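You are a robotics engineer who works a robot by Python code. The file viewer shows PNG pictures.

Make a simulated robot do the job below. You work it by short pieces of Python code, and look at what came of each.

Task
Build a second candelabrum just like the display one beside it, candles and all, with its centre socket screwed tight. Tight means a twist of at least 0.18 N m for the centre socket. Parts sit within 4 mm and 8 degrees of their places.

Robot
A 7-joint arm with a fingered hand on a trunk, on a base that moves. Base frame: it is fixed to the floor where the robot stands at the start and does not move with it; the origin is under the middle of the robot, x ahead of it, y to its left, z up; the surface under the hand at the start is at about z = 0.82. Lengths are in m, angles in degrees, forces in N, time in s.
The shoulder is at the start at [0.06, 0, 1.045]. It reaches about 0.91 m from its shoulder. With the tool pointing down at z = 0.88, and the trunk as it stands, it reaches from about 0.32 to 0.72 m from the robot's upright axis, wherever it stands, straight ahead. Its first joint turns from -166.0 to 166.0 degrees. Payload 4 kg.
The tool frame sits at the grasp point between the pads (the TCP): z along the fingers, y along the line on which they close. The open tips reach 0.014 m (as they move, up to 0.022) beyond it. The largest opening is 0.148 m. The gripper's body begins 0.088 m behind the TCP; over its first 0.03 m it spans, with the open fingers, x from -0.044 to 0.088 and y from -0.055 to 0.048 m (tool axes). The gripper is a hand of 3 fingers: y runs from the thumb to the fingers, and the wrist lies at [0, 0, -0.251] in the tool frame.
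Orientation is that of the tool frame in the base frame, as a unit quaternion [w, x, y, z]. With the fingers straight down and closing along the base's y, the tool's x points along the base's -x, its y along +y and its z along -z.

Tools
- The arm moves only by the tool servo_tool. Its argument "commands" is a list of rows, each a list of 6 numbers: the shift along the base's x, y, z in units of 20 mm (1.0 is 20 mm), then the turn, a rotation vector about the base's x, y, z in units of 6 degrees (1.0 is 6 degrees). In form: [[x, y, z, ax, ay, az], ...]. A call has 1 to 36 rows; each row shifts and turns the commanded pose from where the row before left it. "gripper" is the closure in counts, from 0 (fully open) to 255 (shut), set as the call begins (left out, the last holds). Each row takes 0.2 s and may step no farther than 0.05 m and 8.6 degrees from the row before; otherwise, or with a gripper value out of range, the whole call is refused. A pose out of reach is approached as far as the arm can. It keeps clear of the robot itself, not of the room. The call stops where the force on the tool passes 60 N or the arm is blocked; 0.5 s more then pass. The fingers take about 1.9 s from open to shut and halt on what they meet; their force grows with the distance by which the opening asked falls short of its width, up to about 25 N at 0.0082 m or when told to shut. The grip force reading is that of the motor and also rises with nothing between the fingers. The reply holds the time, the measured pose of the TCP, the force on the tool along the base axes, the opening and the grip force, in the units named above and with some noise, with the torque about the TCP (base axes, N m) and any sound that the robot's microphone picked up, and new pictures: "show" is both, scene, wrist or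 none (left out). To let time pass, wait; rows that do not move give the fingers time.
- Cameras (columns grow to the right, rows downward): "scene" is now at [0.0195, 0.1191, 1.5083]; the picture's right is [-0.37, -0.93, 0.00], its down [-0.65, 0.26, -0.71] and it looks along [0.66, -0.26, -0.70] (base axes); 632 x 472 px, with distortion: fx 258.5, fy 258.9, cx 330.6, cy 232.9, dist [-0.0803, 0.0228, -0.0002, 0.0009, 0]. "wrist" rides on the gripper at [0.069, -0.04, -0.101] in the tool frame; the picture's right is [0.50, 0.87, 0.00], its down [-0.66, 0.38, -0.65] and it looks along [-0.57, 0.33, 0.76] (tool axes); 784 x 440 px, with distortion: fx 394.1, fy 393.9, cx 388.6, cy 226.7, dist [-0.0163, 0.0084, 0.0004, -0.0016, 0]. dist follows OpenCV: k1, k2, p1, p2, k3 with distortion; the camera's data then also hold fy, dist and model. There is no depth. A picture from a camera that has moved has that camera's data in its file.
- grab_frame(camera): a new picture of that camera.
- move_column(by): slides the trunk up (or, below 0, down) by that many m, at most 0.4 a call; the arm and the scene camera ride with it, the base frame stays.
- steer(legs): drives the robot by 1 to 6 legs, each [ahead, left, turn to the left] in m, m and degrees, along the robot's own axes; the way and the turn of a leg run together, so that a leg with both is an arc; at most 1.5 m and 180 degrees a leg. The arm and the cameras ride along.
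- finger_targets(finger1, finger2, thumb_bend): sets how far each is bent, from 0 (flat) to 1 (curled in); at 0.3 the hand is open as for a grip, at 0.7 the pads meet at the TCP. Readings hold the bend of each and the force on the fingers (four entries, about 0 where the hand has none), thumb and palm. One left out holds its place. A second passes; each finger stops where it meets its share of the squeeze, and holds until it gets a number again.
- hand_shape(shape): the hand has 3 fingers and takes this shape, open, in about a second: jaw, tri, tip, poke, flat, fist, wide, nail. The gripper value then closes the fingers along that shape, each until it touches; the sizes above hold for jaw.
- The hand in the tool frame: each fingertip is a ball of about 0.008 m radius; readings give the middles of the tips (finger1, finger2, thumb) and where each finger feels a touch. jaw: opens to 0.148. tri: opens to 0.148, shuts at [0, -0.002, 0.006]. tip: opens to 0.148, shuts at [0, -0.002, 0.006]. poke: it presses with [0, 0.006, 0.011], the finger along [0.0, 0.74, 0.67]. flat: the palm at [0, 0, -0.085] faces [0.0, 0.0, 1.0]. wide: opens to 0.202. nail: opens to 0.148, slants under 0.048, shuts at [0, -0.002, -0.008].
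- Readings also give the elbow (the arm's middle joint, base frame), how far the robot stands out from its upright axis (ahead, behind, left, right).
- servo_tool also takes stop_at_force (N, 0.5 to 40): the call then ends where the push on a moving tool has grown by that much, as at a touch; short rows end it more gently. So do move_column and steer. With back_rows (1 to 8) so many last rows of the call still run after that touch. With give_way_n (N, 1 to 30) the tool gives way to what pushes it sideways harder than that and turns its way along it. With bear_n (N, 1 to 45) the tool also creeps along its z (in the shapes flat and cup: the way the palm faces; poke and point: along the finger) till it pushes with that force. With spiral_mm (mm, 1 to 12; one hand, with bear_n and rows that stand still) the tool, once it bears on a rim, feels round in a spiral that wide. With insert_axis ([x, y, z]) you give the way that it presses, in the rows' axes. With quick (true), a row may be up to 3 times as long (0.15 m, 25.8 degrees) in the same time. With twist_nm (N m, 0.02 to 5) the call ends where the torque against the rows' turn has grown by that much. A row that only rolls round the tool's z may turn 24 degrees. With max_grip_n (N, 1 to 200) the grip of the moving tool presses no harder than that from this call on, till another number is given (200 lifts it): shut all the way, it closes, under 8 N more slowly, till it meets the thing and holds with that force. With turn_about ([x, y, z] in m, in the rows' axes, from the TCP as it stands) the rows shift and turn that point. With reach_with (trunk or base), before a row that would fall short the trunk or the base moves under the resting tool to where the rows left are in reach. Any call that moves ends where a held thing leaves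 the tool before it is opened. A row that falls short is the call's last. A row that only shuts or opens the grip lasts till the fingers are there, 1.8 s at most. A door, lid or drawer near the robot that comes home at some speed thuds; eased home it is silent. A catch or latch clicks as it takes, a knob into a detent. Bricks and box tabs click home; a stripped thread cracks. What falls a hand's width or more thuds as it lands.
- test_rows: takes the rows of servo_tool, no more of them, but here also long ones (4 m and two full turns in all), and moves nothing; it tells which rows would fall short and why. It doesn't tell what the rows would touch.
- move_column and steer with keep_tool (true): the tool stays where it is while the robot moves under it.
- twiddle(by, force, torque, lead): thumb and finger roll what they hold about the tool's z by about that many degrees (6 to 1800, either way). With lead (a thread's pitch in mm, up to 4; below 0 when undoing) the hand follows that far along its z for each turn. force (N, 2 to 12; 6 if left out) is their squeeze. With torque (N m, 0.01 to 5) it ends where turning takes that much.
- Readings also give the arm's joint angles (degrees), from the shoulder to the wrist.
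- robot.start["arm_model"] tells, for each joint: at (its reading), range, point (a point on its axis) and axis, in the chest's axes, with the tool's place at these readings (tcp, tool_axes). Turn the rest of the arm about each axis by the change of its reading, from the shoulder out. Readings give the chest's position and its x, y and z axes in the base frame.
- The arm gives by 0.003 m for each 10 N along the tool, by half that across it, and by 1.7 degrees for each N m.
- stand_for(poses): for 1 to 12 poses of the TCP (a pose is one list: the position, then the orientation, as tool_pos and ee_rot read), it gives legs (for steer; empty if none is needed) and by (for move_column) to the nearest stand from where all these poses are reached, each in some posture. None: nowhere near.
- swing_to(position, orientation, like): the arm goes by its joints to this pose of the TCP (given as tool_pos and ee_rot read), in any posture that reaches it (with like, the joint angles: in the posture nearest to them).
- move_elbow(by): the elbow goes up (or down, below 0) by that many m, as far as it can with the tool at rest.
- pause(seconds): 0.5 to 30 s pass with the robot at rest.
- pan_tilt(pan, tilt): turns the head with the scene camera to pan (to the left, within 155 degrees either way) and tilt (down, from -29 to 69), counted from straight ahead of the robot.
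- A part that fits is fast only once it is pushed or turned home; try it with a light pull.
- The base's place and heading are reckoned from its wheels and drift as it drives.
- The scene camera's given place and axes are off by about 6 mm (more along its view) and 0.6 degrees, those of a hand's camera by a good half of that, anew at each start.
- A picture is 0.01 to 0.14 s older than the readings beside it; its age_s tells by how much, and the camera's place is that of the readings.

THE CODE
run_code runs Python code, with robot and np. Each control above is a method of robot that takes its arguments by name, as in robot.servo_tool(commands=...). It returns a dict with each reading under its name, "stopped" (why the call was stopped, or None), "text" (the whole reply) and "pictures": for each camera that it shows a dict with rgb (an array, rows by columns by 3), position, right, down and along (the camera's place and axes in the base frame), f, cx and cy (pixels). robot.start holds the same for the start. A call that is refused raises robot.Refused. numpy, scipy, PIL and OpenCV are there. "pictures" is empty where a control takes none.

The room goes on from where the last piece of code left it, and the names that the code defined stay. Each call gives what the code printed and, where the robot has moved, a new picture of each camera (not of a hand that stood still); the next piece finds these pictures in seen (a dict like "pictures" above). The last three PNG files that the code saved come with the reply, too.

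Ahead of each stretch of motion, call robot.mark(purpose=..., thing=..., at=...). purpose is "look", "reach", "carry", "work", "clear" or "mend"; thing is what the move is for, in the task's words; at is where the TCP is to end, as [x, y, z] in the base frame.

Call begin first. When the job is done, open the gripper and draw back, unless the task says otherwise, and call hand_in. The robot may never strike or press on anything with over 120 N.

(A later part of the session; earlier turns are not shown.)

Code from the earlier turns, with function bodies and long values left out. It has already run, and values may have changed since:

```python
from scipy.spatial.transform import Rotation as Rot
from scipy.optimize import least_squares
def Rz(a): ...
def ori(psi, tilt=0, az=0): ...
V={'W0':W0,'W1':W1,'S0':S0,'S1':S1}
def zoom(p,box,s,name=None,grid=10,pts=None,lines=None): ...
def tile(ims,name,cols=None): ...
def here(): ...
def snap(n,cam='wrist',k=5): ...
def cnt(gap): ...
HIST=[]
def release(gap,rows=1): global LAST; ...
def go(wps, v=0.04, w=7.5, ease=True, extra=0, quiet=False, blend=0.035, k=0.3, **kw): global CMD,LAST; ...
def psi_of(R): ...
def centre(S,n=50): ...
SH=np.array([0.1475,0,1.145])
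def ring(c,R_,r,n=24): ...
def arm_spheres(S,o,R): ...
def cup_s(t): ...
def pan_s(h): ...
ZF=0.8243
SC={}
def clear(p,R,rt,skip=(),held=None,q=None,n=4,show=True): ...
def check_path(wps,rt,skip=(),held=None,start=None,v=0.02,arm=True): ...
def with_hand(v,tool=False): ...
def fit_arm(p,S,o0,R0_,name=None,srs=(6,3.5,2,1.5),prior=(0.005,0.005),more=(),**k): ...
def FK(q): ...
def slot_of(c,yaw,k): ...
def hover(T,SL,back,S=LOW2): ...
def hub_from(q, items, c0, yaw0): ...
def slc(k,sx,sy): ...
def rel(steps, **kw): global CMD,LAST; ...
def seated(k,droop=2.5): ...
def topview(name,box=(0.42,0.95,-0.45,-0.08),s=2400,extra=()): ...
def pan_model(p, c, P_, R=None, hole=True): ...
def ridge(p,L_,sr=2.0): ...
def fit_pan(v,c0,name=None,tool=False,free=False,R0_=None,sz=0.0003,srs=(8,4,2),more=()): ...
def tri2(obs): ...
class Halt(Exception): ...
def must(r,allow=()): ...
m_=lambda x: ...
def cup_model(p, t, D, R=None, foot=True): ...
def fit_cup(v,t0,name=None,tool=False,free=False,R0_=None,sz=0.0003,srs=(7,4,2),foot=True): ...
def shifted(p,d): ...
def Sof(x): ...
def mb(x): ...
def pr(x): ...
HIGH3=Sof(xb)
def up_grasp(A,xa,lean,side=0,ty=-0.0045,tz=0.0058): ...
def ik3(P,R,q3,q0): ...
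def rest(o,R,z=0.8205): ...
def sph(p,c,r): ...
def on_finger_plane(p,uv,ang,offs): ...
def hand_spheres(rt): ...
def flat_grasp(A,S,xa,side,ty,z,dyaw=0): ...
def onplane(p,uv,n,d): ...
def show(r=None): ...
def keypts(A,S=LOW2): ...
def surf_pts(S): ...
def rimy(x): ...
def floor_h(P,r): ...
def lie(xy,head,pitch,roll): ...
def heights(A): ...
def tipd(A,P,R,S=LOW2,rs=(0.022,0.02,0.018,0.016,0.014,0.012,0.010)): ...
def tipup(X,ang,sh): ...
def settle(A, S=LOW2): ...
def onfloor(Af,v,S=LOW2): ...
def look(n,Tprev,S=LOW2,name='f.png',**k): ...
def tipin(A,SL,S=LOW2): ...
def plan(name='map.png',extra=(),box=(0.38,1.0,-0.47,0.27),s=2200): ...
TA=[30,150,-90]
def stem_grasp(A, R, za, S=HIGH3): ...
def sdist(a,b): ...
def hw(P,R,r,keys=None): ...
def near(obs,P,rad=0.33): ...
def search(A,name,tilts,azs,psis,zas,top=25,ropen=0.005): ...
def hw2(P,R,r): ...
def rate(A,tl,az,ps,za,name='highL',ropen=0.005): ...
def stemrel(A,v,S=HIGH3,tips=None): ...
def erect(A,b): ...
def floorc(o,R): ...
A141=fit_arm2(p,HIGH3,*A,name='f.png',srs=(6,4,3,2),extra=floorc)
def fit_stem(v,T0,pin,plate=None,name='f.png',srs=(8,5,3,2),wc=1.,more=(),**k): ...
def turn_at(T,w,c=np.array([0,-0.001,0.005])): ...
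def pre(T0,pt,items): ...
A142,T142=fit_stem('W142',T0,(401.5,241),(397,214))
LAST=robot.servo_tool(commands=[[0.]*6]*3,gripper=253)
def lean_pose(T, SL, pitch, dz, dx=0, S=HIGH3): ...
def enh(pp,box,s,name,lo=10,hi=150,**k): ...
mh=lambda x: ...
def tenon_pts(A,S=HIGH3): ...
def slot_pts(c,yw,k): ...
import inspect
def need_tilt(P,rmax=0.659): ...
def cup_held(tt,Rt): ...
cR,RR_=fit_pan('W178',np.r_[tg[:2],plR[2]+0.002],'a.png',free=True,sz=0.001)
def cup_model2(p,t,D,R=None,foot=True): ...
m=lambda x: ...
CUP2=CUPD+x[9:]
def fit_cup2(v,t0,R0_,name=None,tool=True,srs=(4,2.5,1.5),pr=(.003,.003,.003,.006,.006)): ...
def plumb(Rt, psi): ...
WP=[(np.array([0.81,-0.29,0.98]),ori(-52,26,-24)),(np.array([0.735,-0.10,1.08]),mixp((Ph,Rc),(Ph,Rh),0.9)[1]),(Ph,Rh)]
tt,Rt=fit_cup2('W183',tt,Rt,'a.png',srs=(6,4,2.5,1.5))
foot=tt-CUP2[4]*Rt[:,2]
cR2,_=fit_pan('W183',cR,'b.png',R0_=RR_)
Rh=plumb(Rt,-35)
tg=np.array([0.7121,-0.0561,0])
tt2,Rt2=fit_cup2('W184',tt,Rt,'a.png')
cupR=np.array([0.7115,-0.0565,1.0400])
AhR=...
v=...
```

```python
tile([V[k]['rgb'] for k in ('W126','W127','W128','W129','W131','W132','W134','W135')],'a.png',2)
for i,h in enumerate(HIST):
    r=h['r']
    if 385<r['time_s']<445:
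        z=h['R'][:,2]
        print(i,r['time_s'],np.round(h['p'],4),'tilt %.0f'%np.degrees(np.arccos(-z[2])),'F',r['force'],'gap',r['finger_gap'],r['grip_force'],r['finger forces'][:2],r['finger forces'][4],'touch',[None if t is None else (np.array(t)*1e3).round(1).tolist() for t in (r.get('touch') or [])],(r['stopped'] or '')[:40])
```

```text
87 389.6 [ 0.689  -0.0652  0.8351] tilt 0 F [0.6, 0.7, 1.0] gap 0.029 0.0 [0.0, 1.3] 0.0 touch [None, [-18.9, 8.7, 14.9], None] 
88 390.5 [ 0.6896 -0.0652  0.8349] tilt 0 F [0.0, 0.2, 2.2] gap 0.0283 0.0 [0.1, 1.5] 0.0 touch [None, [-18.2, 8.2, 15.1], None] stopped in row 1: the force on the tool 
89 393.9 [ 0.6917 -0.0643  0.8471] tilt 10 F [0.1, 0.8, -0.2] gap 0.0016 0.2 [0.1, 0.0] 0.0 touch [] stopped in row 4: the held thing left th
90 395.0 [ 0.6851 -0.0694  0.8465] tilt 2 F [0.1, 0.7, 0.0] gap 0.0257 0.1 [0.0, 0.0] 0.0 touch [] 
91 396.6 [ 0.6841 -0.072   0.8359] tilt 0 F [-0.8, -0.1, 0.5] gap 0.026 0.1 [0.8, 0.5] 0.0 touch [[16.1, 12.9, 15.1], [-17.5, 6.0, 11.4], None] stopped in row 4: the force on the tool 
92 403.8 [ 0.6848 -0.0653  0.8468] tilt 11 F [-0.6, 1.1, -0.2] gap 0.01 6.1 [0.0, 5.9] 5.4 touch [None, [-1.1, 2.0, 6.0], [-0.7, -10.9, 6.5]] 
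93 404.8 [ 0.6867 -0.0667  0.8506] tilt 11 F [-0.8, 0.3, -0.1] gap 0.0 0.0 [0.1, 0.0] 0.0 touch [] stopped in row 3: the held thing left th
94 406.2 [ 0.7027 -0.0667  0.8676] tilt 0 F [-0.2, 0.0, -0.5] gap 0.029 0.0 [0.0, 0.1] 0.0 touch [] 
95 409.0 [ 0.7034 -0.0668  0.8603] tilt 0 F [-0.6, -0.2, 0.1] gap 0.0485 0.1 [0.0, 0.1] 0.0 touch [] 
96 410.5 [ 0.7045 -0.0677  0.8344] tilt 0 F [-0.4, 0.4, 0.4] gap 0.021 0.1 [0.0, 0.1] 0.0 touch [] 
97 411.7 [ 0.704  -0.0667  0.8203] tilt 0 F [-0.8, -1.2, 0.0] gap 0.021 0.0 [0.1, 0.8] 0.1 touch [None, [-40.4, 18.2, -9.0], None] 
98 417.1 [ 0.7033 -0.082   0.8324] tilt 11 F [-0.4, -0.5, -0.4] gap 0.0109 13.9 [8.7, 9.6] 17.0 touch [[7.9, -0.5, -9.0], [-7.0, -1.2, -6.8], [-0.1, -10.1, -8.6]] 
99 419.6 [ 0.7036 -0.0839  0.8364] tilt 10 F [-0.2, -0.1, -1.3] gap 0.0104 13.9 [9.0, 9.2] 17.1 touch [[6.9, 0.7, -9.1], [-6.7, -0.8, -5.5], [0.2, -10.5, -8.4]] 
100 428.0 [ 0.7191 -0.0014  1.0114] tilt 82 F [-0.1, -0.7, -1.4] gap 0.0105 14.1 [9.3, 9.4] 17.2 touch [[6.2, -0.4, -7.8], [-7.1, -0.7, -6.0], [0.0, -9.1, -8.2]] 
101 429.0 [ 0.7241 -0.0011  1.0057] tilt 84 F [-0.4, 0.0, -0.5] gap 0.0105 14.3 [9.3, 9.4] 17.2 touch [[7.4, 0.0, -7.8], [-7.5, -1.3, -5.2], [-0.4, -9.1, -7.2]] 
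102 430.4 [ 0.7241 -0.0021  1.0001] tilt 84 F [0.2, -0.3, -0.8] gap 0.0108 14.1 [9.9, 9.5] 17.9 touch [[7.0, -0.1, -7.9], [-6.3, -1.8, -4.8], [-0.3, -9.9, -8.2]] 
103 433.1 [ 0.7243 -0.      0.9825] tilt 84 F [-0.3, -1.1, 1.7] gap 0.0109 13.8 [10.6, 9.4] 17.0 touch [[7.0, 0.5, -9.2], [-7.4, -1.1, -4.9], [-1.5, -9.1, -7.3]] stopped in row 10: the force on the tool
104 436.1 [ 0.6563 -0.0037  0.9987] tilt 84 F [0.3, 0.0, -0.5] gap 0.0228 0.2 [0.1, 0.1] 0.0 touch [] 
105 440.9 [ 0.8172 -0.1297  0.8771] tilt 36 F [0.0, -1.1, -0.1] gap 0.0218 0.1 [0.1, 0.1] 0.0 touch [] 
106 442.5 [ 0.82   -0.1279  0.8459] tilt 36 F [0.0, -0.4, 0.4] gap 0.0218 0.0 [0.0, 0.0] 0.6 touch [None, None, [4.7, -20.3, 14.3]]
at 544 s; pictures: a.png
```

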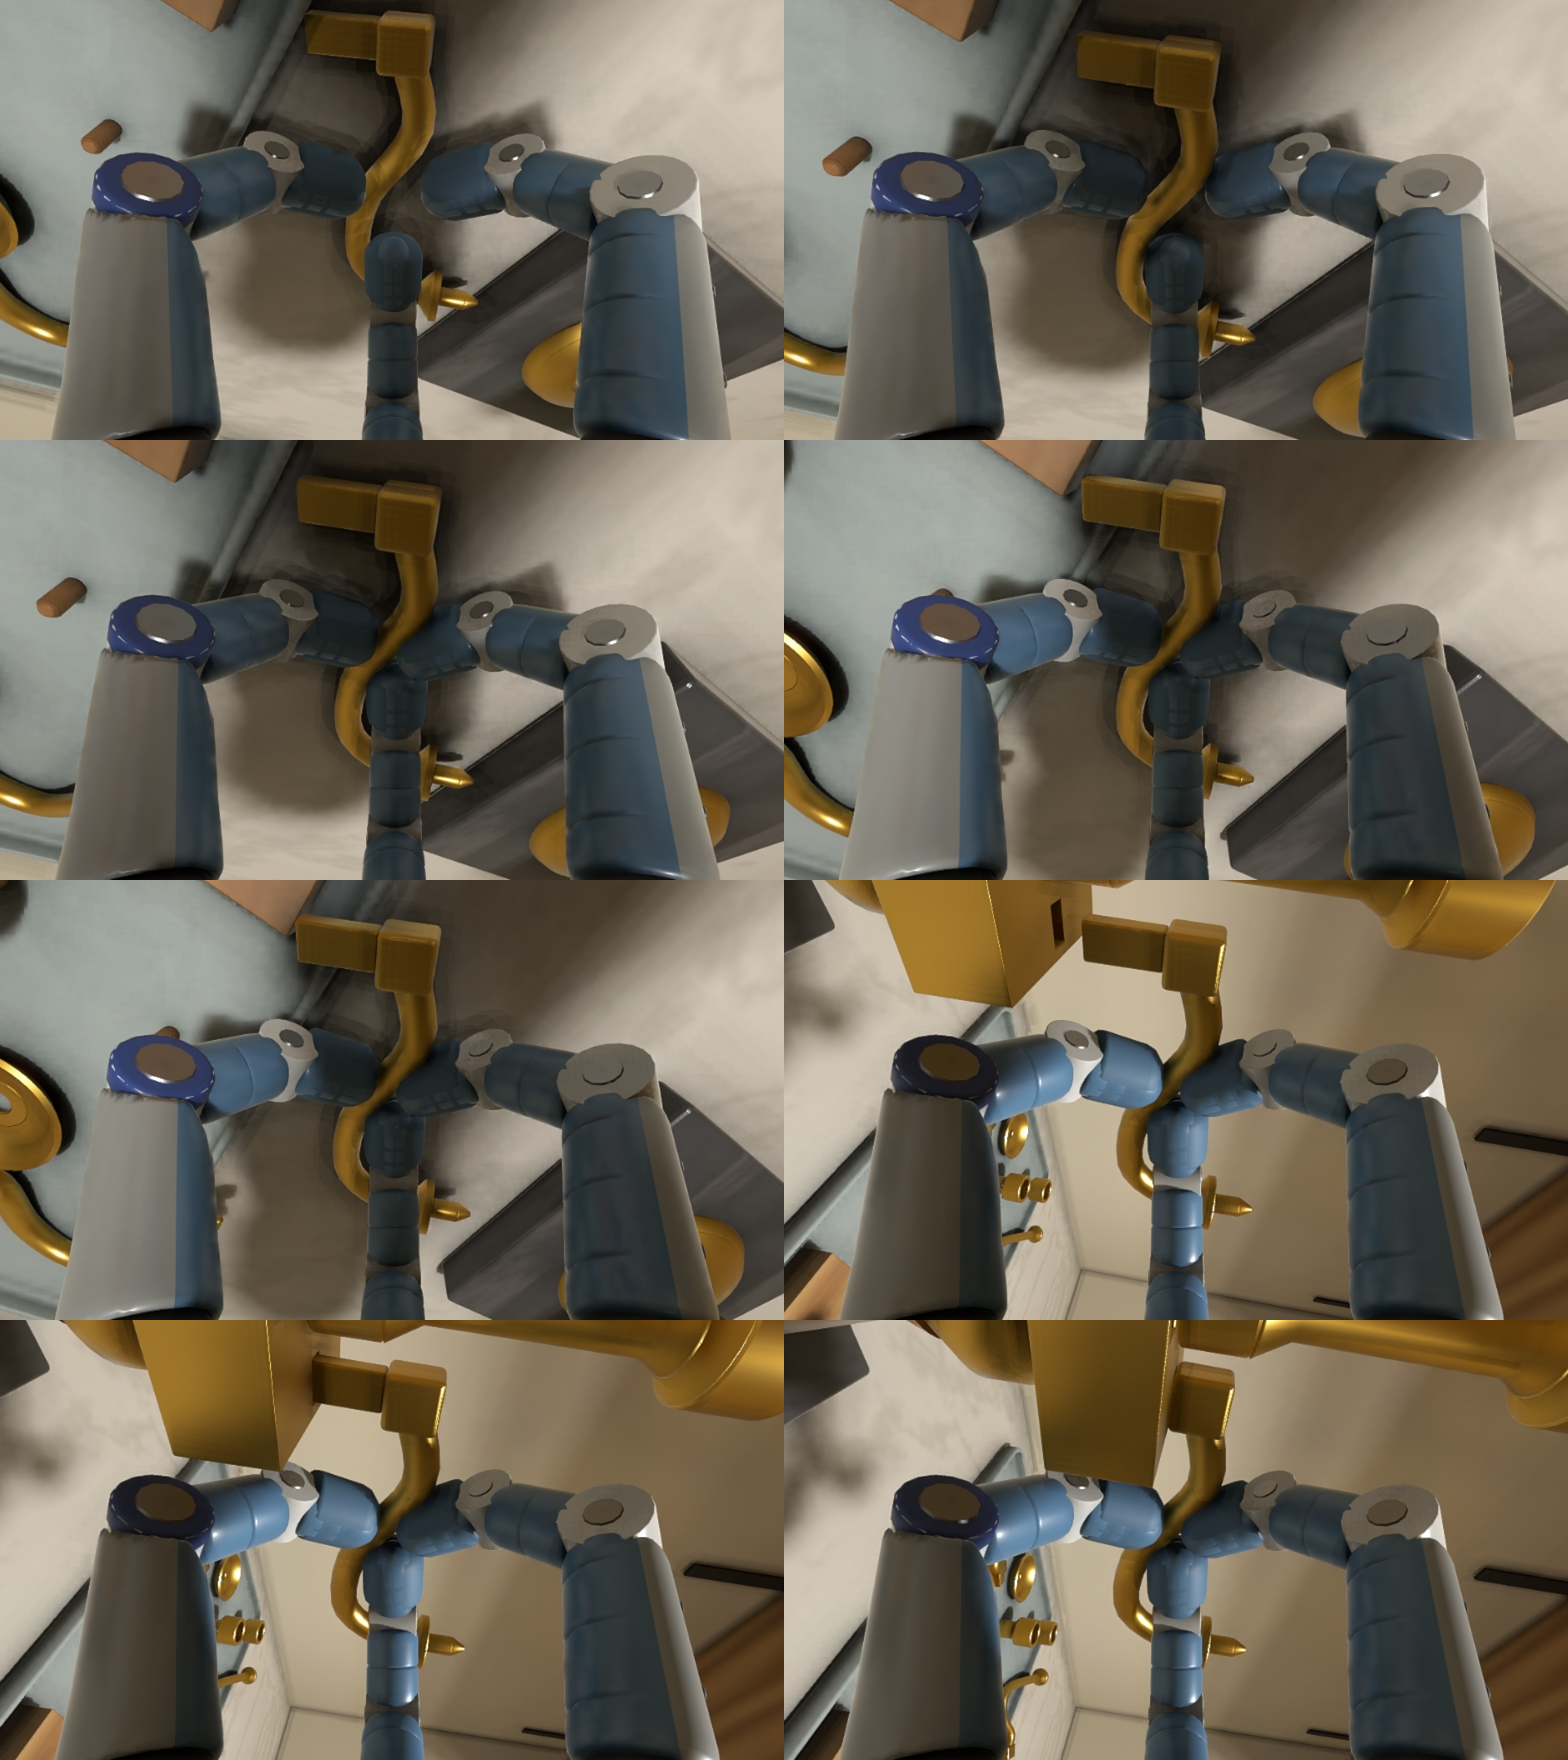

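```python
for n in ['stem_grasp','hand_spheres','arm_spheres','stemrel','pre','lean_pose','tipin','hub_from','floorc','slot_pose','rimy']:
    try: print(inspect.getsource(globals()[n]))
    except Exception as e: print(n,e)
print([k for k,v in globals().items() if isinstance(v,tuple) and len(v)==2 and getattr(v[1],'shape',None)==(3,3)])
print(SC['rim'][:3],SC['rack'][:3],SC['rack'][:,:3].min(0),SC['rack'][:,:3].max(0))
```

```text
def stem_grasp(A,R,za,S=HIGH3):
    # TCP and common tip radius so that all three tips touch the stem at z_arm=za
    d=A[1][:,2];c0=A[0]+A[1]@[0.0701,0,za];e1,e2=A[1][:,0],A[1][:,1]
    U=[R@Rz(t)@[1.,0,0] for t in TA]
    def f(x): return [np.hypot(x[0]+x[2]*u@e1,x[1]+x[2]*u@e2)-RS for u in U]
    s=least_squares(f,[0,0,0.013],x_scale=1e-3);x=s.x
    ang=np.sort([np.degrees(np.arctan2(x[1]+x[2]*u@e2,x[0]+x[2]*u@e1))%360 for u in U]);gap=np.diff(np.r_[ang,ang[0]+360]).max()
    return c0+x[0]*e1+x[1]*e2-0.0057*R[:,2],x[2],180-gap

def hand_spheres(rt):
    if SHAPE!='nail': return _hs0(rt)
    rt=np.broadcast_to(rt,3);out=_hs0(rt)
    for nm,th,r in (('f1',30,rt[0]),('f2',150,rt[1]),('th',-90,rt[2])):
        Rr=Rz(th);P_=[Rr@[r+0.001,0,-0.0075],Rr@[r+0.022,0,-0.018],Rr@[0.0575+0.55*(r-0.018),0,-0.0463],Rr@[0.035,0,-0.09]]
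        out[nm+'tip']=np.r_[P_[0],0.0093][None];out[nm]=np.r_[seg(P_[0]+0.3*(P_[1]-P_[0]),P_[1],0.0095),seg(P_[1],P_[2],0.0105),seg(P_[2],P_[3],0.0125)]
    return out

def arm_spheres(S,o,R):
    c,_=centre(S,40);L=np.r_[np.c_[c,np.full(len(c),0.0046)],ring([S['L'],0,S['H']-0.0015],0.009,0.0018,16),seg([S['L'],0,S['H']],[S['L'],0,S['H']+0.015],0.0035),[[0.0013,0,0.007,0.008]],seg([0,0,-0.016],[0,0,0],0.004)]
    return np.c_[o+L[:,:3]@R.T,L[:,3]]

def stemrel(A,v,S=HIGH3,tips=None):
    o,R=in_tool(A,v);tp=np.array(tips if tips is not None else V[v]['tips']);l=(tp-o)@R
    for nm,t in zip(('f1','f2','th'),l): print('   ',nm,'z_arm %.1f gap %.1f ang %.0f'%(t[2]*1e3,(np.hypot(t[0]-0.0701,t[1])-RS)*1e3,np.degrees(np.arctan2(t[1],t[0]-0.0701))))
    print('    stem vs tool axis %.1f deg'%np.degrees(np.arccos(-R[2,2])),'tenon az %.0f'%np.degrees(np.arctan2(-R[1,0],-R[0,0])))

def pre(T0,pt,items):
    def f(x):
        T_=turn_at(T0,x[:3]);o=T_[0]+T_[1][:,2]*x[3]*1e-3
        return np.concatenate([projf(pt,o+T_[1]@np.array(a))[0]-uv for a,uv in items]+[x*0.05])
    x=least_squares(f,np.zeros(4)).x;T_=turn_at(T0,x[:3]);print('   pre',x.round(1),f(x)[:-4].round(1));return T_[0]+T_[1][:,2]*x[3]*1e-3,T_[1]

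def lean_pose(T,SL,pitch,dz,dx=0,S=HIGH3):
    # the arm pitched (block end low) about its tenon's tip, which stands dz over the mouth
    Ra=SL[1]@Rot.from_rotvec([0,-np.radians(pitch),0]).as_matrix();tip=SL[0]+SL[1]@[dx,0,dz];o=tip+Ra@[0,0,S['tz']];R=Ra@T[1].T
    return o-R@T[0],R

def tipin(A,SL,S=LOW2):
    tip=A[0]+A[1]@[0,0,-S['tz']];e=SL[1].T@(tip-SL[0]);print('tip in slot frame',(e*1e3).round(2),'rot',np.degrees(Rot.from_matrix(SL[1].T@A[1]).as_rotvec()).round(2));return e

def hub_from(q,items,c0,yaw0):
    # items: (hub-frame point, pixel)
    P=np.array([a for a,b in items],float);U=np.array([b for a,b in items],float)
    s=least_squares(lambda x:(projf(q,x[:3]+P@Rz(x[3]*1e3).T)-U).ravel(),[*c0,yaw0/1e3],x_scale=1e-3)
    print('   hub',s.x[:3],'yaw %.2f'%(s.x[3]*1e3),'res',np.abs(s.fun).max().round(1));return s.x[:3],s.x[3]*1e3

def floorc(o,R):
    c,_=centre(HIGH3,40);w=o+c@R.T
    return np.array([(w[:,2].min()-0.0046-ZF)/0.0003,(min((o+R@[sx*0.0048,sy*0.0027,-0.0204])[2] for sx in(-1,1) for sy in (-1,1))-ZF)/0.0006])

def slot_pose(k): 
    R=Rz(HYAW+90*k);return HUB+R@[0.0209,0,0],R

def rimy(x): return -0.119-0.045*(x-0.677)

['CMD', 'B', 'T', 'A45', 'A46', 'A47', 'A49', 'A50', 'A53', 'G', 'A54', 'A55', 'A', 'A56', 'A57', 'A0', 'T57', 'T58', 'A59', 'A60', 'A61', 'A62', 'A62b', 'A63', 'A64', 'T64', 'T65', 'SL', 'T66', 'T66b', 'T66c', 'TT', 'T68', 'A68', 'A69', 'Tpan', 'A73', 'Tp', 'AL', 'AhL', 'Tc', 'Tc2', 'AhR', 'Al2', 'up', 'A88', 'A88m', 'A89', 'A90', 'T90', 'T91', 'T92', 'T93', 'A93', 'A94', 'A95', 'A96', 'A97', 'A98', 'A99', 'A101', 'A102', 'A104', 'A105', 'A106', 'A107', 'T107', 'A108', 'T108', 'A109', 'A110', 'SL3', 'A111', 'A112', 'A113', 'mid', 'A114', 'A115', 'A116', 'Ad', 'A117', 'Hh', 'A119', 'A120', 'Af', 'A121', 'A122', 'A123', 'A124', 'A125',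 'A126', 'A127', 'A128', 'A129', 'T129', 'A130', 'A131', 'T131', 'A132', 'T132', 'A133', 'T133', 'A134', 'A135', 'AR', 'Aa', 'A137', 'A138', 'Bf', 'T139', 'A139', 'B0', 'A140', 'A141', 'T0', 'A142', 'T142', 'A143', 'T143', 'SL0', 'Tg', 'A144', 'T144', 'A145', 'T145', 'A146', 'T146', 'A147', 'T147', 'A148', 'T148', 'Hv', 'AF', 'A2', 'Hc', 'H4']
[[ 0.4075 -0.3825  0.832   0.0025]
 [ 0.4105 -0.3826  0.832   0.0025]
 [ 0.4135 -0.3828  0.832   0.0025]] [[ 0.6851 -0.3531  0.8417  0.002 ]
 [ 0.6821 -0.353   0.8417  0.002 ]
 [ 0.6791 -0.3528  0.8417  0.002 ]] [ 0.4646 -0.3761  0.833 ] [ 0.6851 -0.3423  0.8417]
at 544 s; pictures: none, as the robot has not moved
```

```python
def azel(v): return round(float(np.degrees(np.arctan2(v[1],v[0])))),round(float(np.degrees(np.arcsin(v[2]/np.linalg.norm(v)))))
for n,A_ in (('A141',A141),('A142',A142),('AhR',AhR)):
    print(n,A_[0],'stem',azel(A_[1][:,2]),'x',azel(A_[1][:,0]),'y',azel(A_[1][:,1]),'grip pt',A_[0]+A_[1]@[0.0701,0,0.047])
R141=V['W141']['R'];print('hand',azel(R141[:,2]),psi_of(R141)); stemrel(A141,'W141')
rr_=SC['rim'][(SC['rim'][:,1]<-0.38)&(SC['rim'][:,0]>0.45)&(SC['rim'][:,0]<0.9)];kR=np.polyfit(rr_[:,0],rr_[:,1],1);print(kR)
rimR=lambda x:np.polyval(kR,x)
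c_,_=centre(HIGH3,120)
LOC=np.r_[np.c_[c_,np.full(len(c_),0.0046)],ring([HIGH3['L'],0,HIGH3['H']-0.001],0.0097,0.001,48),[[x,y,z,0.0005] for x in np.linspace(-0.0053,0.0069,6) for y in (-0.0053,0.0053) for z in np.linspace(0.0005,0.0129,6)],[[x,y,z,0.0003] for x in (-0.0045,0.0045) for y in (-0.0025,0.0025) for z in np.linspace(-0.02,0,8)]]
seglen=np.linalg.norm(np.diff(c_,axis=0),axis=1);mt=np.pi*0.0046**2*seglen
COM=((mt[:,None]*c_[1:]).sum(0)+0.0132*0.0115*0.0134*np.array([0.0008,0,0.0067])+0.0096*0.0055*0.02*np.array([0,0,-0.01])+np.pi*0.0107**2*0.002*np.array([.07,0,.072])+np.pi*0.0035**2*0.013*np.array([.07,0,.08]))/(mt.sum()+0.0132*0.0115*0.0134+0.0096*0.0055*0.02+np.pi*0.0107**2*0.002+np.pi*0.0035**2*0.013)
print('COM',COM)
def gaps(A):
    w=A[0]+LOC[:,:3]@A[1].T;dy=w[:,1]-rimR(w[:,0])
    fl=w[:,2]-LOC[:,3]-np.where(dy>0,ZF,0.8205)
    rm=np.hypot(np.maximum(0,np.abs(dy)-0.0005),np.maximum(0,w[:,2]-0.8325))-0.002-LOC[:,3]
    return fl,rm
from scipy.optimize import minimize
def rest(Qxy,saz,Ql=np.array([0.0701,0,0.022])):
    a=np.radians(saz);zz=np.array([np.cos(a),np.sin(a),0]);yy=np.array([0,0,1.]);Rb=np.c_[np.cross(yy,zz),yy,zz]
    def mk(x):
        R=Rot.from_rotvec([x[1]*0.03,x[2]*0.03,0]).as_matrix()@Rb;return np.r_[Qxy,0.83+x[0]*1e-3]-R@Ql,R
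    s=minimize(lambda x:(mk(x)[0]+mk(x)[1]@COM)[2]*1e3,[15,0,0],constraints=[dict(type='ineq',fun=lambda x:np.concatenate(gaps(mk(x)))*1e3)],method='SLSQP')
    return mk(s.x)
Q=AhR[0]+AhR[1]@[0.0701,0,0.022];print('Q',Q,'gaps now',[g.min()*1e3 for g in gaps(AhR)])
A_=rest(Q[:2],-56.4);print(A_[0],azel(A_[1][:,2]),azel(A_[1][:,1]))
```

```text
A141 [ 0.8414 -0.213   0.8311] stem (161, 12) x (71, 0) y (163, -78) grip pt [ 0.8206 -0.1317  0.84  ]
A142 [ 0.8559 -0.2104  0.8364] stem (168, 32) x (78, 0) y (168, -58) grip pt [ 0.8316 -0.1337  0.8617]
AhR [ 0.7215 -0.3939  0.841 ] stem (-56, 11) x (32, -10) y (82, 75) grip pt [ 0.8058 -0.3961  0.8386]
hand (2, -46) -54.9
    f1 z_arm 55.0 gap 6.6 ang 10
    f2 z_arm 35.5 gap 4.4 ang -88
    th z_arm 49.8 gap 2.4 ang 152
    stem vs tool axis 38.5 deg tenon az -123
[-0.0492 -0.3624]
COM [0.0437 0.     0.0193]
Q [ 0.7922 -0.3756  0.8336] gaps now [np.float64(0.5623170111035414), np.float64(0.6232741694320483)]
[ 0.7218 -0.3952  0.8401] (-55, 11) (84, 75)
at 544 s; pictures: none, as the robot has not moved
```

```python
def rate2(A,tl,az,ps,za,ropen=0.005):
    c0=A[0]+A[1]@[0.07,0,0.045];arm=arm_spheres(HIGH3,*A);loc=(arm[:,:3]-A[0])@A[1]
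    rest_=arm[(loc[:,2]>0.0665)|(loc[:,0]<0.06)]
    R=ori(ps,tl,az);P,r,m=stem_grasp(A,R,za);f0=hw2(P,R,r);f1=hw2(P,R,r+ropen);f=np.r_[f0,f1]
    dy=f[:,1]-rimR(f[:,0]);rm=(np.hypot(np.maximum(0,np.abs(dy)-0.0005),np.maximum(0,f[:,2]-0.8325))-0.002-f[:,3]).min()
    t=R.T@-A[1][:,0]
    return np.array([m,tl,az,ps,za*1e3,r*1e3,np.linalg.norm(P-0.251*R[:,2]-SH)*1e3,rm*1e3,sdist(f0,rest_)*1e3,sdist(f1,rest_)*1e3,(f[:,2]-f[:,3]-np.where(dy>0,ZF,0.8205)).min()*1e3,np.degrees(np.arctan2(t[1],t[0])),sdist(f,SC['rack'])*1e3])
print('far arm was',rate(A141,44,2,-55,0.047).round(1))
import itertools,time
def best(A,top=3,tls=(40,44,48),zas=(0.043,0.047,0.051)):
    saz=azel(A[1][:,2])[0];out=[]
    for tl,daz,dps,za in itertools.product(tls,(-30,-20,-10,0,10,20),(-16,-8,0,8,16),zas):
        az=saz+180+daz;r=rate2(A,tl,az,az-30+dps,za)
        sc=min((r[0]-30)/4,(660-r[6])/3,r[7]+1.5,r[8]+1,r[10]+1.5,r[12]-2)
        out.append((sc,r))
    out.sort(key=lambda t:-t[0]);return out[:top]
np.set_printoptions(linewidth=200,suppress=True)
t0=time.time()
for Qy,saz in ((-0.375,-150),(-0.375,-160),(-0.385,-160),(-0.385,-168),(-0.368,-145),(-0.38,-152),(-0.39,-165)):
    A_=rest([0.785,Qy],saz);g=A_[0]+A_[1]@[0.0701,0,0.047]
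    print(Qy,saz,'stem',azel(A_[1][:,2]),'grip',g,'in rim %.1f'%((g[1]-rimR(g[0]))*1e3))
    for sc,r in best(A_,2): print('    %.1f'%sc,r.round(1))
    if time.time()-t0>100: break
```

```text
far arm was [  35.    44.     2.   -55.    47.    12.8  527.6    0.4    2.     4.5   -1.2 -131.9]
-0.375 -150 stem (-150, 12) grip [ 0.7638 -0.3873  0.8399] in rim 12.8
    -0.7 [ 33.1  40.   20.    6.   51.   12.8 647.5  -2.2  -0.8   1.8   1.7  68.7   5.7]
    -1.2 [ 38.7  44.   20.    6.   51.   12.6 644.1  -2.7  -1.2   1.5   0.8  69.2   1.4]
-0.375 -160 stem (-160, 10) grip [ 0.7619 -0.3834  0.8388] in rim 16.5
    -2.3 [ 31.2  40.   10.   -4.   51.   12.9 618.9  -3.8  -0.7   2.    0.6  68.5   5.2]
    -2.6 [ 31.3  40.    0.  -14.   51.   13.1 599.   -3.5  -3.6  -1.    0.6  60.6   7.6]
-0.385 -160 stem (-160, 11) grip [ 0.762  -0.3934  0.8396] in rim 6.5
    0.2 [ 32.7  40.   10.   -4.   51.   12.9 625.6   0.1  -0.8   1.9   1.4  68.7   6.5]
    0.1 [ 35.2  40.   20.   -2.   51.   12.8 649.8  -1.1  -0.9   2.    2.5  68.4   8.3]
-0.385 -168 stem (-168, 11) grip [ 0.761  -0.3901  0.8397] in rim 9.8
    -0.3 [ 32.9  40.    2.  -12.   51.   12.8 605.3  -1.8  -0.8   1.8   1.6  68.7   7.6]
    -0.8 [ 38.5  44.    2.  -12.   51.   12.6 598.3  -2.3  -1.2   1.5   0.6  69.2   3.5]
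-0.368 -145 stem (-145, 12) grip [ 0.765  -0.3821  0.8398] in rim 18.0
    -1.6 [ 33.1  40.   25.   11.   51.   12.8 658.1  -3.1  -0.8   1.8   1.7  68.7   6.1]
    -2.0 [ 33.1  40.   25.   11.   43.   12.8 659.8  -3.5   2.5   5.5   0.1  68.7   8.4]
-0.38 -152 stem (-152, 11) grip [ 0.7633 -0.3915  0.8393] in rim 8.5
    0.2 [ 32.   40.   18.    4.   51.   12.9 645.   -1.2  -0.8   1.9   1.1  68.6   5.3]
    -0.9 [ 37.8  44.   18.    4.   51.   12.7 641.2  -1.7  -1.1   1.5   0.1  69.1   1.1]
-0.39 -165 stem (-165, 11) grip [ 0.7613 -0.3964  0.8395] in rim 3.5
    1.1 [ 38.2  44.    5.   -9.   47.   12.7 611.7   0.3   0.5   3.3  -0.4  69.1   4.1]
    1.0 [ 35.   40.   15.   -7.   47.   12.8 640.7  -0.5   1.3   3.8   1.6  68.3  10. ]
at 544 s; pictures: none, as the robot has not moved
```

```python
t0=time.time()
for Qy,saz in itertools.product((-0.386,-0.389,-0.392,-0.395),(-152,-157,-162)):
    A_=rest([0.790,Qy],saz);g=A_[0]+A_[1]@[0.0701,0,0.047];pl=A_[0]+A_[1]@[0.0701,0,0.072];cm=A_[0]+A_[1]@COM
    fl,rm=gaps(A_)
    print(Qy,saz,'stem',azel(A_[1][:,2]),'grip z %.4f in %.1f plate in %.1f com in %.1f'%(g[2],(g[1]-rimR(g[0]))*1e3,(pl[1]-rimR(pl[0]))*1e3,(cm[1]-rimR(cm[0]))*1e3),'rim contact',LOC[rm.argmin(),:3].round(3),'floor',LOC[fl<0.0002][:,[0,2]].round(3)[[0,-1]].tolist())
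    for sc,r in best(A_,1): print('    %.1f'%sc,r.round(1))
    if time.time()-t0>150: break
```

```text
-0.386 -152 stem (-152, 10) grip z 0.8387 in 2.7 plate in -9.9 com in 39.4 rim contact [0.07  0.    0.047] floor [[0.047, -0.008], [0.004, -0.02]]
    0.3 [ 32.2  40.   18.   -4.   47.   12.9 654.5   0.1  -0.7   1.8   1.   60.5  13.3]
-0.386 -157 stem (-157, 10) grip z 0.8387 in 4.6 plate in -6.1 com in 40.3 rim contact [ 0.065 -0.008  0.072] floor [[0.047, -0.008], [0.004, -0.02]]
    0.4 [ 44.   48.   23.    1.   51.   12.5 658.8  -0.9  -0.2   3.   -0.1  68.2   3.7]
-0.386 -162 stem (-162, 12) grip z 0.8398 in 6.6 plate in -2.2 com in 41.0 rim contact [ 0.068 -0.01   0.072] floor [[0.048, -0.008], [0.004, -0.02]]
    0.2 [ 33.   40.    8.   -6.   51.   12.8 624.5   0.1  -0.8   1.8   1.6  68.7   9.3]
-0.389 -152 stem (-152, 11) grip z 0.8398 in -0.3 plate in -12.9 com in 36.4 rim contact [0.07  0.    0.041] floor [[-0.004, -0.02], [0.004, -0.02]]
    0.7 [ 32.7  40.   18.   -4.   43.   12.9 657.7  -0.7   0.6   3.3   1.3  60.1  16.2]
-0.389 -157 stem (-157, 10) grip z 0.8392 in 1.6 plate in -9.1 com in 37.3 rim contact [0.07  0.    0.044] floor [[-0.004, -0.02], [0.004, -0.02]]
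    0.8 [ 38.4  44.   13.   -9.   43.   12.7 639.   -0.5  -0.2   2.9  -0.1  60.8  13.3]
-0.389 -162 stem (-162, 11) grip z 0.8392 in 3.6 plate in -5.2 com in 38.0 rim contact [ 0.066 -0.009  0.072] floor [[0.047, -0.008], [0.004, -0.02]]
    0.8 [ 34.4  40.   18.   -4.   47.   12.8 652.1  -0.7   1.3   3.7   1.2  68.3  12.1]
-0.392 -152 stem (-152, 8) grip z 0.8405 in -3.3 plate in -15.9 com in 33.3 rim contact [0.07  0.    0.036] floor [[-0.005, 0.0], [-0.004, -0.02]]
    -0.3 [ 32.7  40.   18.  -12.   43.   13.  660.   -1.8  -1.    1.1   3.4  50.4  21.2]
-0.392 -157 stem (-157, 8) grip z 0.8401 in -1.4 plate in -12.1 com in 34.2 rim contact [0.07  0.    0.038] floor [[-0.005, 0.0], [-0.004, -0.02]]
    0.2 [ 35.4  44.   13.   -9.   43.   12.8 640.7  -1.3   0.3   3.1   1.1  58.9  13.6]
-0.392 -162 stem (-162, 8) grip z 0.8396 in 0.6 plate in -8.1 com in 34.9 rim contact [0.07 0.   0.04] floor [[-0.005, 0.0], [-0.004, -0.02]]
    1.4 [ 36.8  44.   18.   -4.   43.   12.8 651.8  -0.1   3.6   5.8   0.5  66.4  11.1]
-0.395 -152 stem (-152, 8) grip z 0.8414 in -6.3 plate in -18.9 com in 30.3 rim contact [0.07 0.   0.03] floor [[-0.005, 0.0], [-0.004, -0.02]]
    -1.8 [ 32.7  40.   18.  -12.   43.   13.  661.9  -3.3  -0.9   1.1   4.2  49.9  22. ]
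-0.395 -157 stem (-157, 8) grip z 0.8412 in -4.4 plate in -15.1 com in 31.2 rim contact [0.07 0.   0.03] floor [[-0.005, 0.0], [-0.004, -0.02]]
    -0.5 [ 32.7  40.   13.  -17.   43.   13.  648.1  -2.   -0.9   1.1   4.1  50.   22.8]
-0.395 -162 stem (-162, 8) grip z 0.8409 in -2.4 plate in -11.1 com in 31.9 rim contact [0.07  0.    0.031] floor [[-0.005, 0.0], [-0.004, -0.02]]
    1.1 [ 36.7  44.   18.  -20.   43.   12.8 654.5   0.1   0.1   3.1   4.8  49.7  22. ]
at 544 s; pictures: none, as the robot has not moved
```

```python
BC=np.array([0.0008,0,0.0067])
def box_d(l,lo,hi): return np.linalg.norm(np.maximum(0,np.maximum(lo-l,l-hi)))
def arm_d(l):
    return min(box_d(l,np.array([-0.0058,-0.0058,0]),np.array([0.0074,0.0058,0.0134])),box_d(l,np.array([-0.0048,-0.00275,-0.0204]),np.array([0.0048,0.00275,0])),np.linalg.norm(c_-l,axis=1).min()-0.0046)
def block_grasp(A,R,zc):
    b=A[0]+A[1]@BC;U=[R@Rz(t)@[1.,0,0] for t in TA]
    f=lambda x:[arm_d((np.r_[b[:2]+x[:2],zc]+x[2]*u-A[0])@A[1])-0.0075 for u in U]
    x=least_squares(f,[0,0,0.017],x_scale=1e-3).x;c=np.r_[b[:2]+x[:2],zc]
    T=np.array([c+x[2]*u for u in U]);return c-0.0057*R[:,2],x[2],(T-A[0])@A[1],T
b0=AhR[0]+AhR[1]@BC;print(b0,need_tilt(b0+[0,0,0.005]))
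for ps in (-83,-73,-63,-55):
    R=ori(ps,10,-30);P,r,l,T=block_grasp(AhR,R,0.8422)
    print(ps,P,'r %.1f'%(r*1e3),(l*1e3).round(1).tolist(),'rim lat',((T[:,1]-rimR(T[:,0]))*1e3).round(1),'z',T[:,2].round(4))
    clear(P,R,r,skip=('highR',),n=4);clear(P,R,0.023,n=5)
```

```text
[ 0.7258 -0.399   0.8422] (np.float64(10.5), np.float64(-34.60431248037033))
-83 [ 0.7242 -0.397   0.8478] r 16.1 [[14.0, 4.1, -3.6], [1.9, -0.1, 21.2], [-13.0, -2.8, -2.2]] rim lat [ 15.7 -11.6  -2.2] z [0.8419 0.8448 0.84  ]
   reach 0.659  thtip/rim -3.4 th/rim 1.1 f2tip/rim 5.6 f1tip/rim 6.9
   reach 0.659  thtip/rim -3.9 th/rim 0.5 f1tip/highR 0.7 f1/highR 2.9 f2tip/highR 4.1
-73 [ 0.7261 -0.398   0.8478] r 16.5 [[13.6, 3.6, -4.2], [5.7, 0.4, 23.0], [-13.3, -3.5, 2.1]] rim lat [ 15.9 -10.8  -6. ] z [0.8414 0.845  0.8402]
   reach 0.661  thtip/rim -1.5 th/rim 2.8 f2tip/rim 5.2 f1tip/rim 6.8
   reach 0.661  thtip/rim -0.6 f1tip/highR 2.3 th/rim 3.2 f2tip/highR 4.5 f1/highR 4.5
-63 [ 0.7274 -0.3985  0.8478] r 16.8 [[12.6, 3.2, -5.4], [9.4, 1.1, 23.5], [-13.3, -3.9, 5.9]] rim lat [16.1 -9.  -9.1] z [0.8409 0.8451 0.8406]
   reach 0.662  thtip/rim 0.8 f2tip/rim 4.3 th/rim 5.1 f1tip/rim 6.8
   reach 0.662  thtip/rim 3.0 f1tip/highR 3.8 f2tip/highR 3.9 thtip/highR 4.3 f1/highR 6.2
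-55 [ 0.7286 -0.3982  0.8478] r 17.9 [[12.3, 3.0, -7.2], [13.1, 1.9, 23.7], [-13.3, -4.2, 8.7]] rim lat [ 17.4  -6.9 -11.3] z [0.8404 0.8453 0.8409]
   reach 0.663  thtip/rim 2.8 f2tip/rim 3.3 f1tip/floor 6.8 th/rim 7.0
   reach 0.663  f1tip/highR 2.2 f2tip/highR 3.0 thtip/highR 3.4 f1/highR 4.0 f2tip/rim 5.0
at 544 s; pictures: none, as the robot has not moved
```

```python
Rb=ori(-66,14,-68);Pb,rb,l,T=block_grasp(AhR,Rb,0.8420)
print(Pb,'r %.1f'%(rb*1e3),(l*1e3).round(1).tolist(),'rim lat',((T[:,1]-rimR(T[:,0]))*1e3).round(1),'z',T[:,2].round(4))
clear(Pb,Rb,rb,skip=('highR',),n=4);clear(Pb,Rb,0.0235,n=5)
def arm_at(saz,cx,za,zb):
    # stem rests on the rim at x=cx with its point za; block centre at height zb; rolled till something touches the floor (or the block is held)
    a=np.radians(saz);zz=np.array([np.cos(a),np.sin(a),0]);yy=np.array([0,0,1.]);Rb_=np.c_[np.cross(yy,zz),yy,zz]
    def mk(x):
        R=Rot.from_rotvec([x[1]*0.03,x[2]*0.03,0]).as_matrix()@Rb_;return np.array([cx,rimR(cx),0.83+x[0]*1e-3])-R@[0.0701,0,za],R
    s=minimize(lambda x:(mk(x)[0]+mk(x)[1]@COM)[2]*1e3,[12,0,0],constraints=[dict(type='ineq',fun=lambda x:np.r_[np.concatenate(gaps(mk(x)))*1e3,((mk(x)[0]+mk(x)[1]@BC)[2]-zb)*1e3])],method='SLSQP')
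    return mk(s.x)
SW=[(-56,0.8095,0.0535,0.845),(-72,0.805,0.052,0.846),(-90,0.797,0.050,0.845),(-108,0.789,0.048,0.840),(-126,0.782,0.046,0.837),(-144,0.775,0.043,0.836),(-161,0.770,0.040,0.835)]
for s in SW:
    A_=arm_at(*s);b=A_[0]+A_[1]@BC;pl=A_[0]+A_[1]@[0.0701,0,0.072];q=A_[0]+A_[1]@[0.0701,0,0.022]
    print(s[0],azel(A_[1][:,2]),'block',b,'in %.1f'%((b[1]-rimR(b[0]))*1e3),'Q',q,'plate in %.1f'%((pl[1]-rimR(pl[0]))*1e3),'normal',azel(A_[1][:,1]),need_tilt(b+[0,0,0.006],0.661))
```

```text
[ 0.7277 -0.3978  0.8475] r 16.5 [[13.2, 0.7, -4.7], [8.5, 1.2, 23.4], [-13.3, -2.2, 5.3]] rim lat [15.3 -9.4 -8.2] z [0.8385 0.8454 0.8421]
   reach 0.656  thtip/rim 1.4 f2tip/rim 4.7 f1tip/floor 4.9 f1tip/rim 4.9
   reach 0.656  f1tip/highR 2.9 f1tip/floor 3.4 thtip/rim 3.6 f1/highR 4.1 f2tip/highR 4.8
-56 (-55, 12) block [ 0.7261 -0.4014  0.845 ] in -3.2 Q [ 0.7917 -0.3772  0.8329] plate in -14.2 normal (77, 72) (np.float64(10.5), np.float64(-34.75236253127363))
-72 (-70, 12) block [ 0.7256 -0.3795  0.846 ] in 18.7 Q [ 0.7952 -0.3744  0.833 ] plate in -18.1 normal (60, 71) (np.float64(7.5), np.float64(-33.27921453245086))
-90 (-89, 13) block [ 0.7283 -0.3577  0.845 ] in 40.6 Q [ 0.7963 -0.3744  0.8332] plate in -21.4 normal (45, 72) (np.float64(5.25), np.float64(-31.629188754272906))
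-108 (-107, 12) block [ 0.7359 -0.3405  0.84  ] in 58.1 Q [ 0.7965 -0.377   0.8338] plate in -22.7 normal (40, 75) (np.float64(4.75), np.float64(-30.059043273378286))
-126 (-125, 12) block [ 0.7488 -0.3286  0.837 ] in 70.7 Q [ 0.7956 -0.3818  0.8343] plate in -21.4 normal (32, 77) (np.float64(6.25), np.float64(-28.653110106856566))
-144 (-144, 13) block [ 0.7632 -0.3233  0.836 ] in 76.7 Q [ 0.7914 -0.3884  0.8349] plate in -17.9 normal (20, 76) (np.float64(8.5), np.float64(-27.70638317207833))
-161 (-161, 15) block [ 0.7781 -0.3241  0.835 ] in 76.6 Q [ 0.7864 -0.3946  0.8364] plate in -11.6 normal (11, 74) (np.float64(11.75), np.float64(-27.203646536178994))
at 544 s; pictures: none, as the robot has not moved
```

```python
p0,R0h=here()
W1=[(p0+[0.001,0,0.034],R0h)]
Hb=(Pb+[0,0.002,0.036],Rb)
WP=[(np.array([0.722,-0.17,1.04]),ori(-45,14,-30)),(np.array([0.727,-0.385,0.94]),ori(-63,14,-62)),Hb]
check_path(W1,0.027);check_path(WP,0.0235,start=W1[0])
robot.mark(purpose='clear',thing='candle cup',at=[float(x) for x in W1[0][0]])
release(0.040,2)
must(go(W1,v=0.02)); snap('W185')
cupR,RcR=fit_cup2('W185',cupR,np.eye(3),'a.png',tool=False,pr=(.003,.003,.001,.002,.002))
assert abs(cupR[2]-1.040)<0.003
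robot.mark(purpose='reach',thing='near high arm',at=[float(x) for x in Pb])
must(go(WP,v=0.04,gripper=cnt(0.031)))
snap('W186')
AhR2=fit_arm(with_hand('W186'),HIGH3,*AhR,name='b.png',prior=(0.003,0.001))
print(AhR2[0]+AhR2[1]@BC,b0)
```

```text
path rows 2 max reach 0.525 thtip/cupR 3.0@0 f1tip/cupR 4.2@0 th/cupR 6.6@0 f2tip/cupR 8.3@0 f1/cupR 8.8@0 f2/cupR 13.5@0 q6 max 47 q7 -57..-54
   path rows 21 max reach 0.653 f1tip/cupR -0.9@1 f1/cupR 1.0@1 thtip/cupR 20.0@0 f1tip/low2 20.2@1 f2tip/cupR 20.7@0 f1/low2 21.4@1 q6 max 60 q7 -57..-51
released: gap 0.0399 F [-0.6, -0.5, 1.2]
t 546.3 stop None F [-0.1, -0.2, 0.4] T [0.03, -0.02, -0.03] gap 0.0391 grip 0.1 ff [0.0, 0.0, 0.1, 0.0] q [35, 36, 45, 88, -35, 53, -35] ch 1.1469
   at [ 0.7115 -0.0566  1.0656] err mm [ 0. -1.  1.] deg [ 0.13  0.   -0.06]
   cup top [ 0.7121 -0.0565  1.0406] axis [-0.004 -0.025  1.   ] tilt 1.4 med 0.15 foot [ 0.7122 -0.0556  1.0058]
t 549.1 stop None F [0.0, -0.1, 0.2] T [0.01, -0.03, 0.01] gap 0.0306 grip 0.2 ff [0.1, 0.0, 0.0, 0.0] q [38, 77, 27, 33, -38, 63, -43] ch 1.1465
   >> heard: thud
   at [ 0.7291 -0.3962  0.8846] err mm [ 1.4 -0.4  1.1] deg [-0.05 -0.01  0.31]
  arm fit: shift mm [ 1.96 -1.15 -2.2 ] turn [ 0.72 -1.63  0.3 ] med px 0.16 sd [0.12 0.1  0.22] [0.2  0.1  0.04]
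[ 0.7277 -0.4001  0.84  ] [ 0.7258 -0.399   0.8422]
at 549 s; pictures: scene, wrist, a.png, b.png
```

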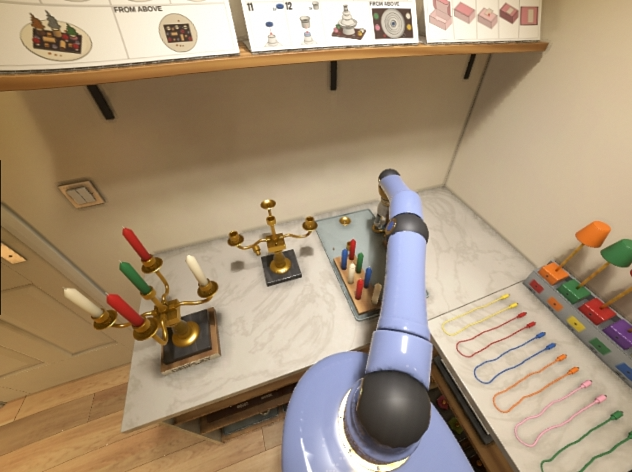

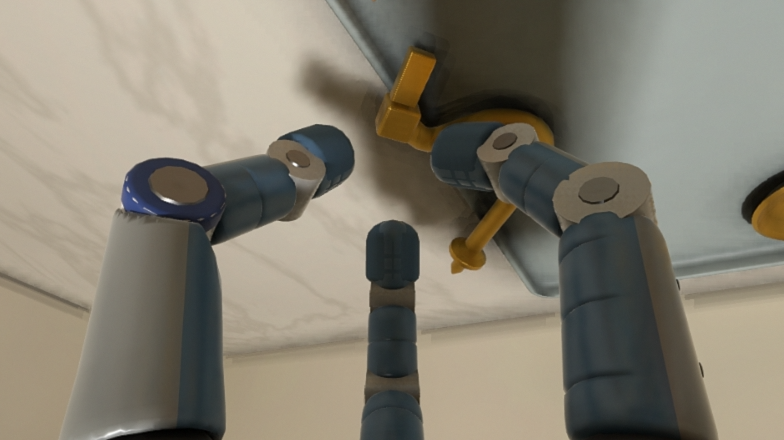

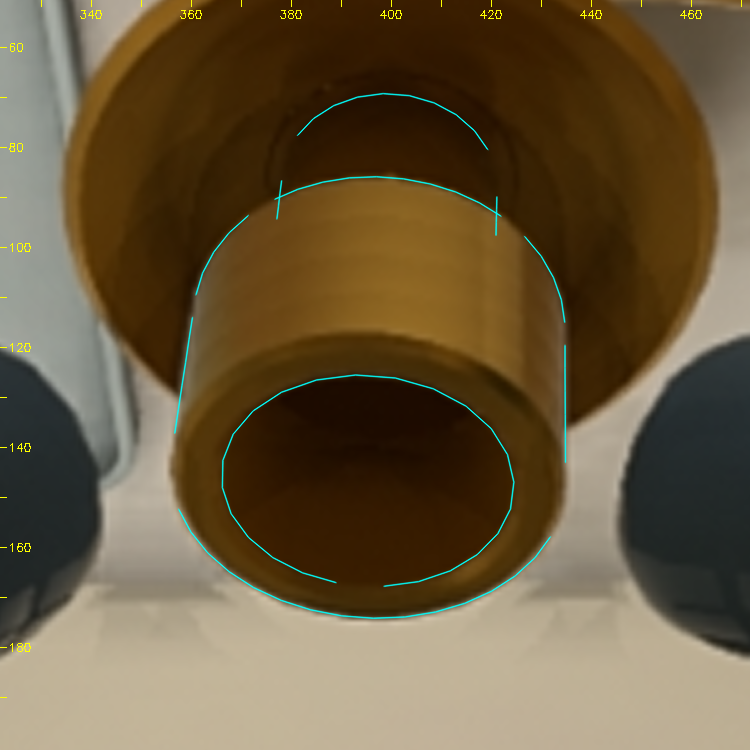

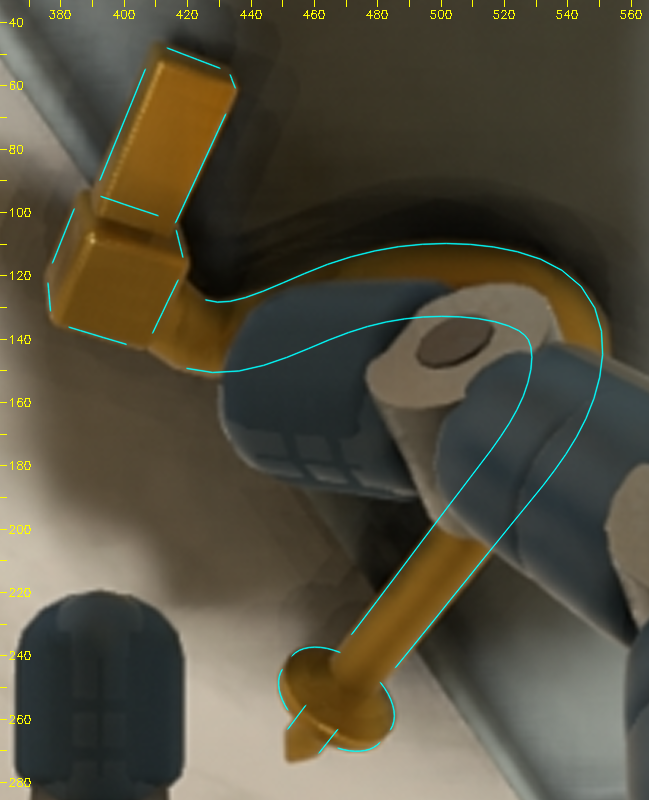

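```python
s=snap('S187','scene',8)
zoom(s,(215,180,365,310),10,'a.png')
print(LAST['text'][:1500])
print(HIST[-2]['r'].get('heard'),HIST[-1]['r'].keys())
```

```text
time_s: 549.1
tool_pos: [0.7292, -0.3956, 0.885]
ee_rot: [0.1, 0.539, 0.834, -0.07]
force: [0.0, -0.1, 0.2]
wrist_torque: [0.01, -0.03, 0.01]
finger_gap: 0.0306
grip_force: 0.2
shape: tip
bend: [0.62, 0.62, 0.62]
finger forces: [0.1, 0.0, 0.1, 0.1, 0.0, 0.0]
fingertips: [[0.0201, 0.0107, 0.0058], [-0.0205, 0.0121, 0.0061], [-0.0001, -0.0243, 0.0056]]
joint angles: [38.7, 77.1, 27.0, 33.3, -38.5, 63.4, -43.8]
elbow: [0.4176, -0.1963, 1.1871]
joints allow a turn about the tool's z of: [220.0, -130.0]
trunk travel left (down, up): [-0.582, 0.008]
robot x, y, heading: [0.0827, 0.0024, -0.3]
stands out: [0.695, 0.323, 0.312, 0.432]
chest position: [0.0873, 0.0003, 1.1465]
chest axes: [[1.0, 0.0007, 0.0], [-0.0007, 1.0, 0.0], [0.0, 0.0, 1.0]]
head pan, tilt: [-21.8, 44.7]
heard: thud
None dict_keys(['stopped', 'text', 'time_s', 'tool_pos', 'ee_rot', 'force', 'wrist_torque', 'finger_gap', 'grip_force', 'shape', 'bend', 'finger forces', 'fingertips', 'joint angles', 'elbow', "joints allow a turn about the tool's z of", 'trunk travel left (down, up)', 'robot x, y, heading', 'stands out', 'chest position', 'chest axes', 'head pan, tilt', 'heard'])
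at 549 s; pictures: a.png
```

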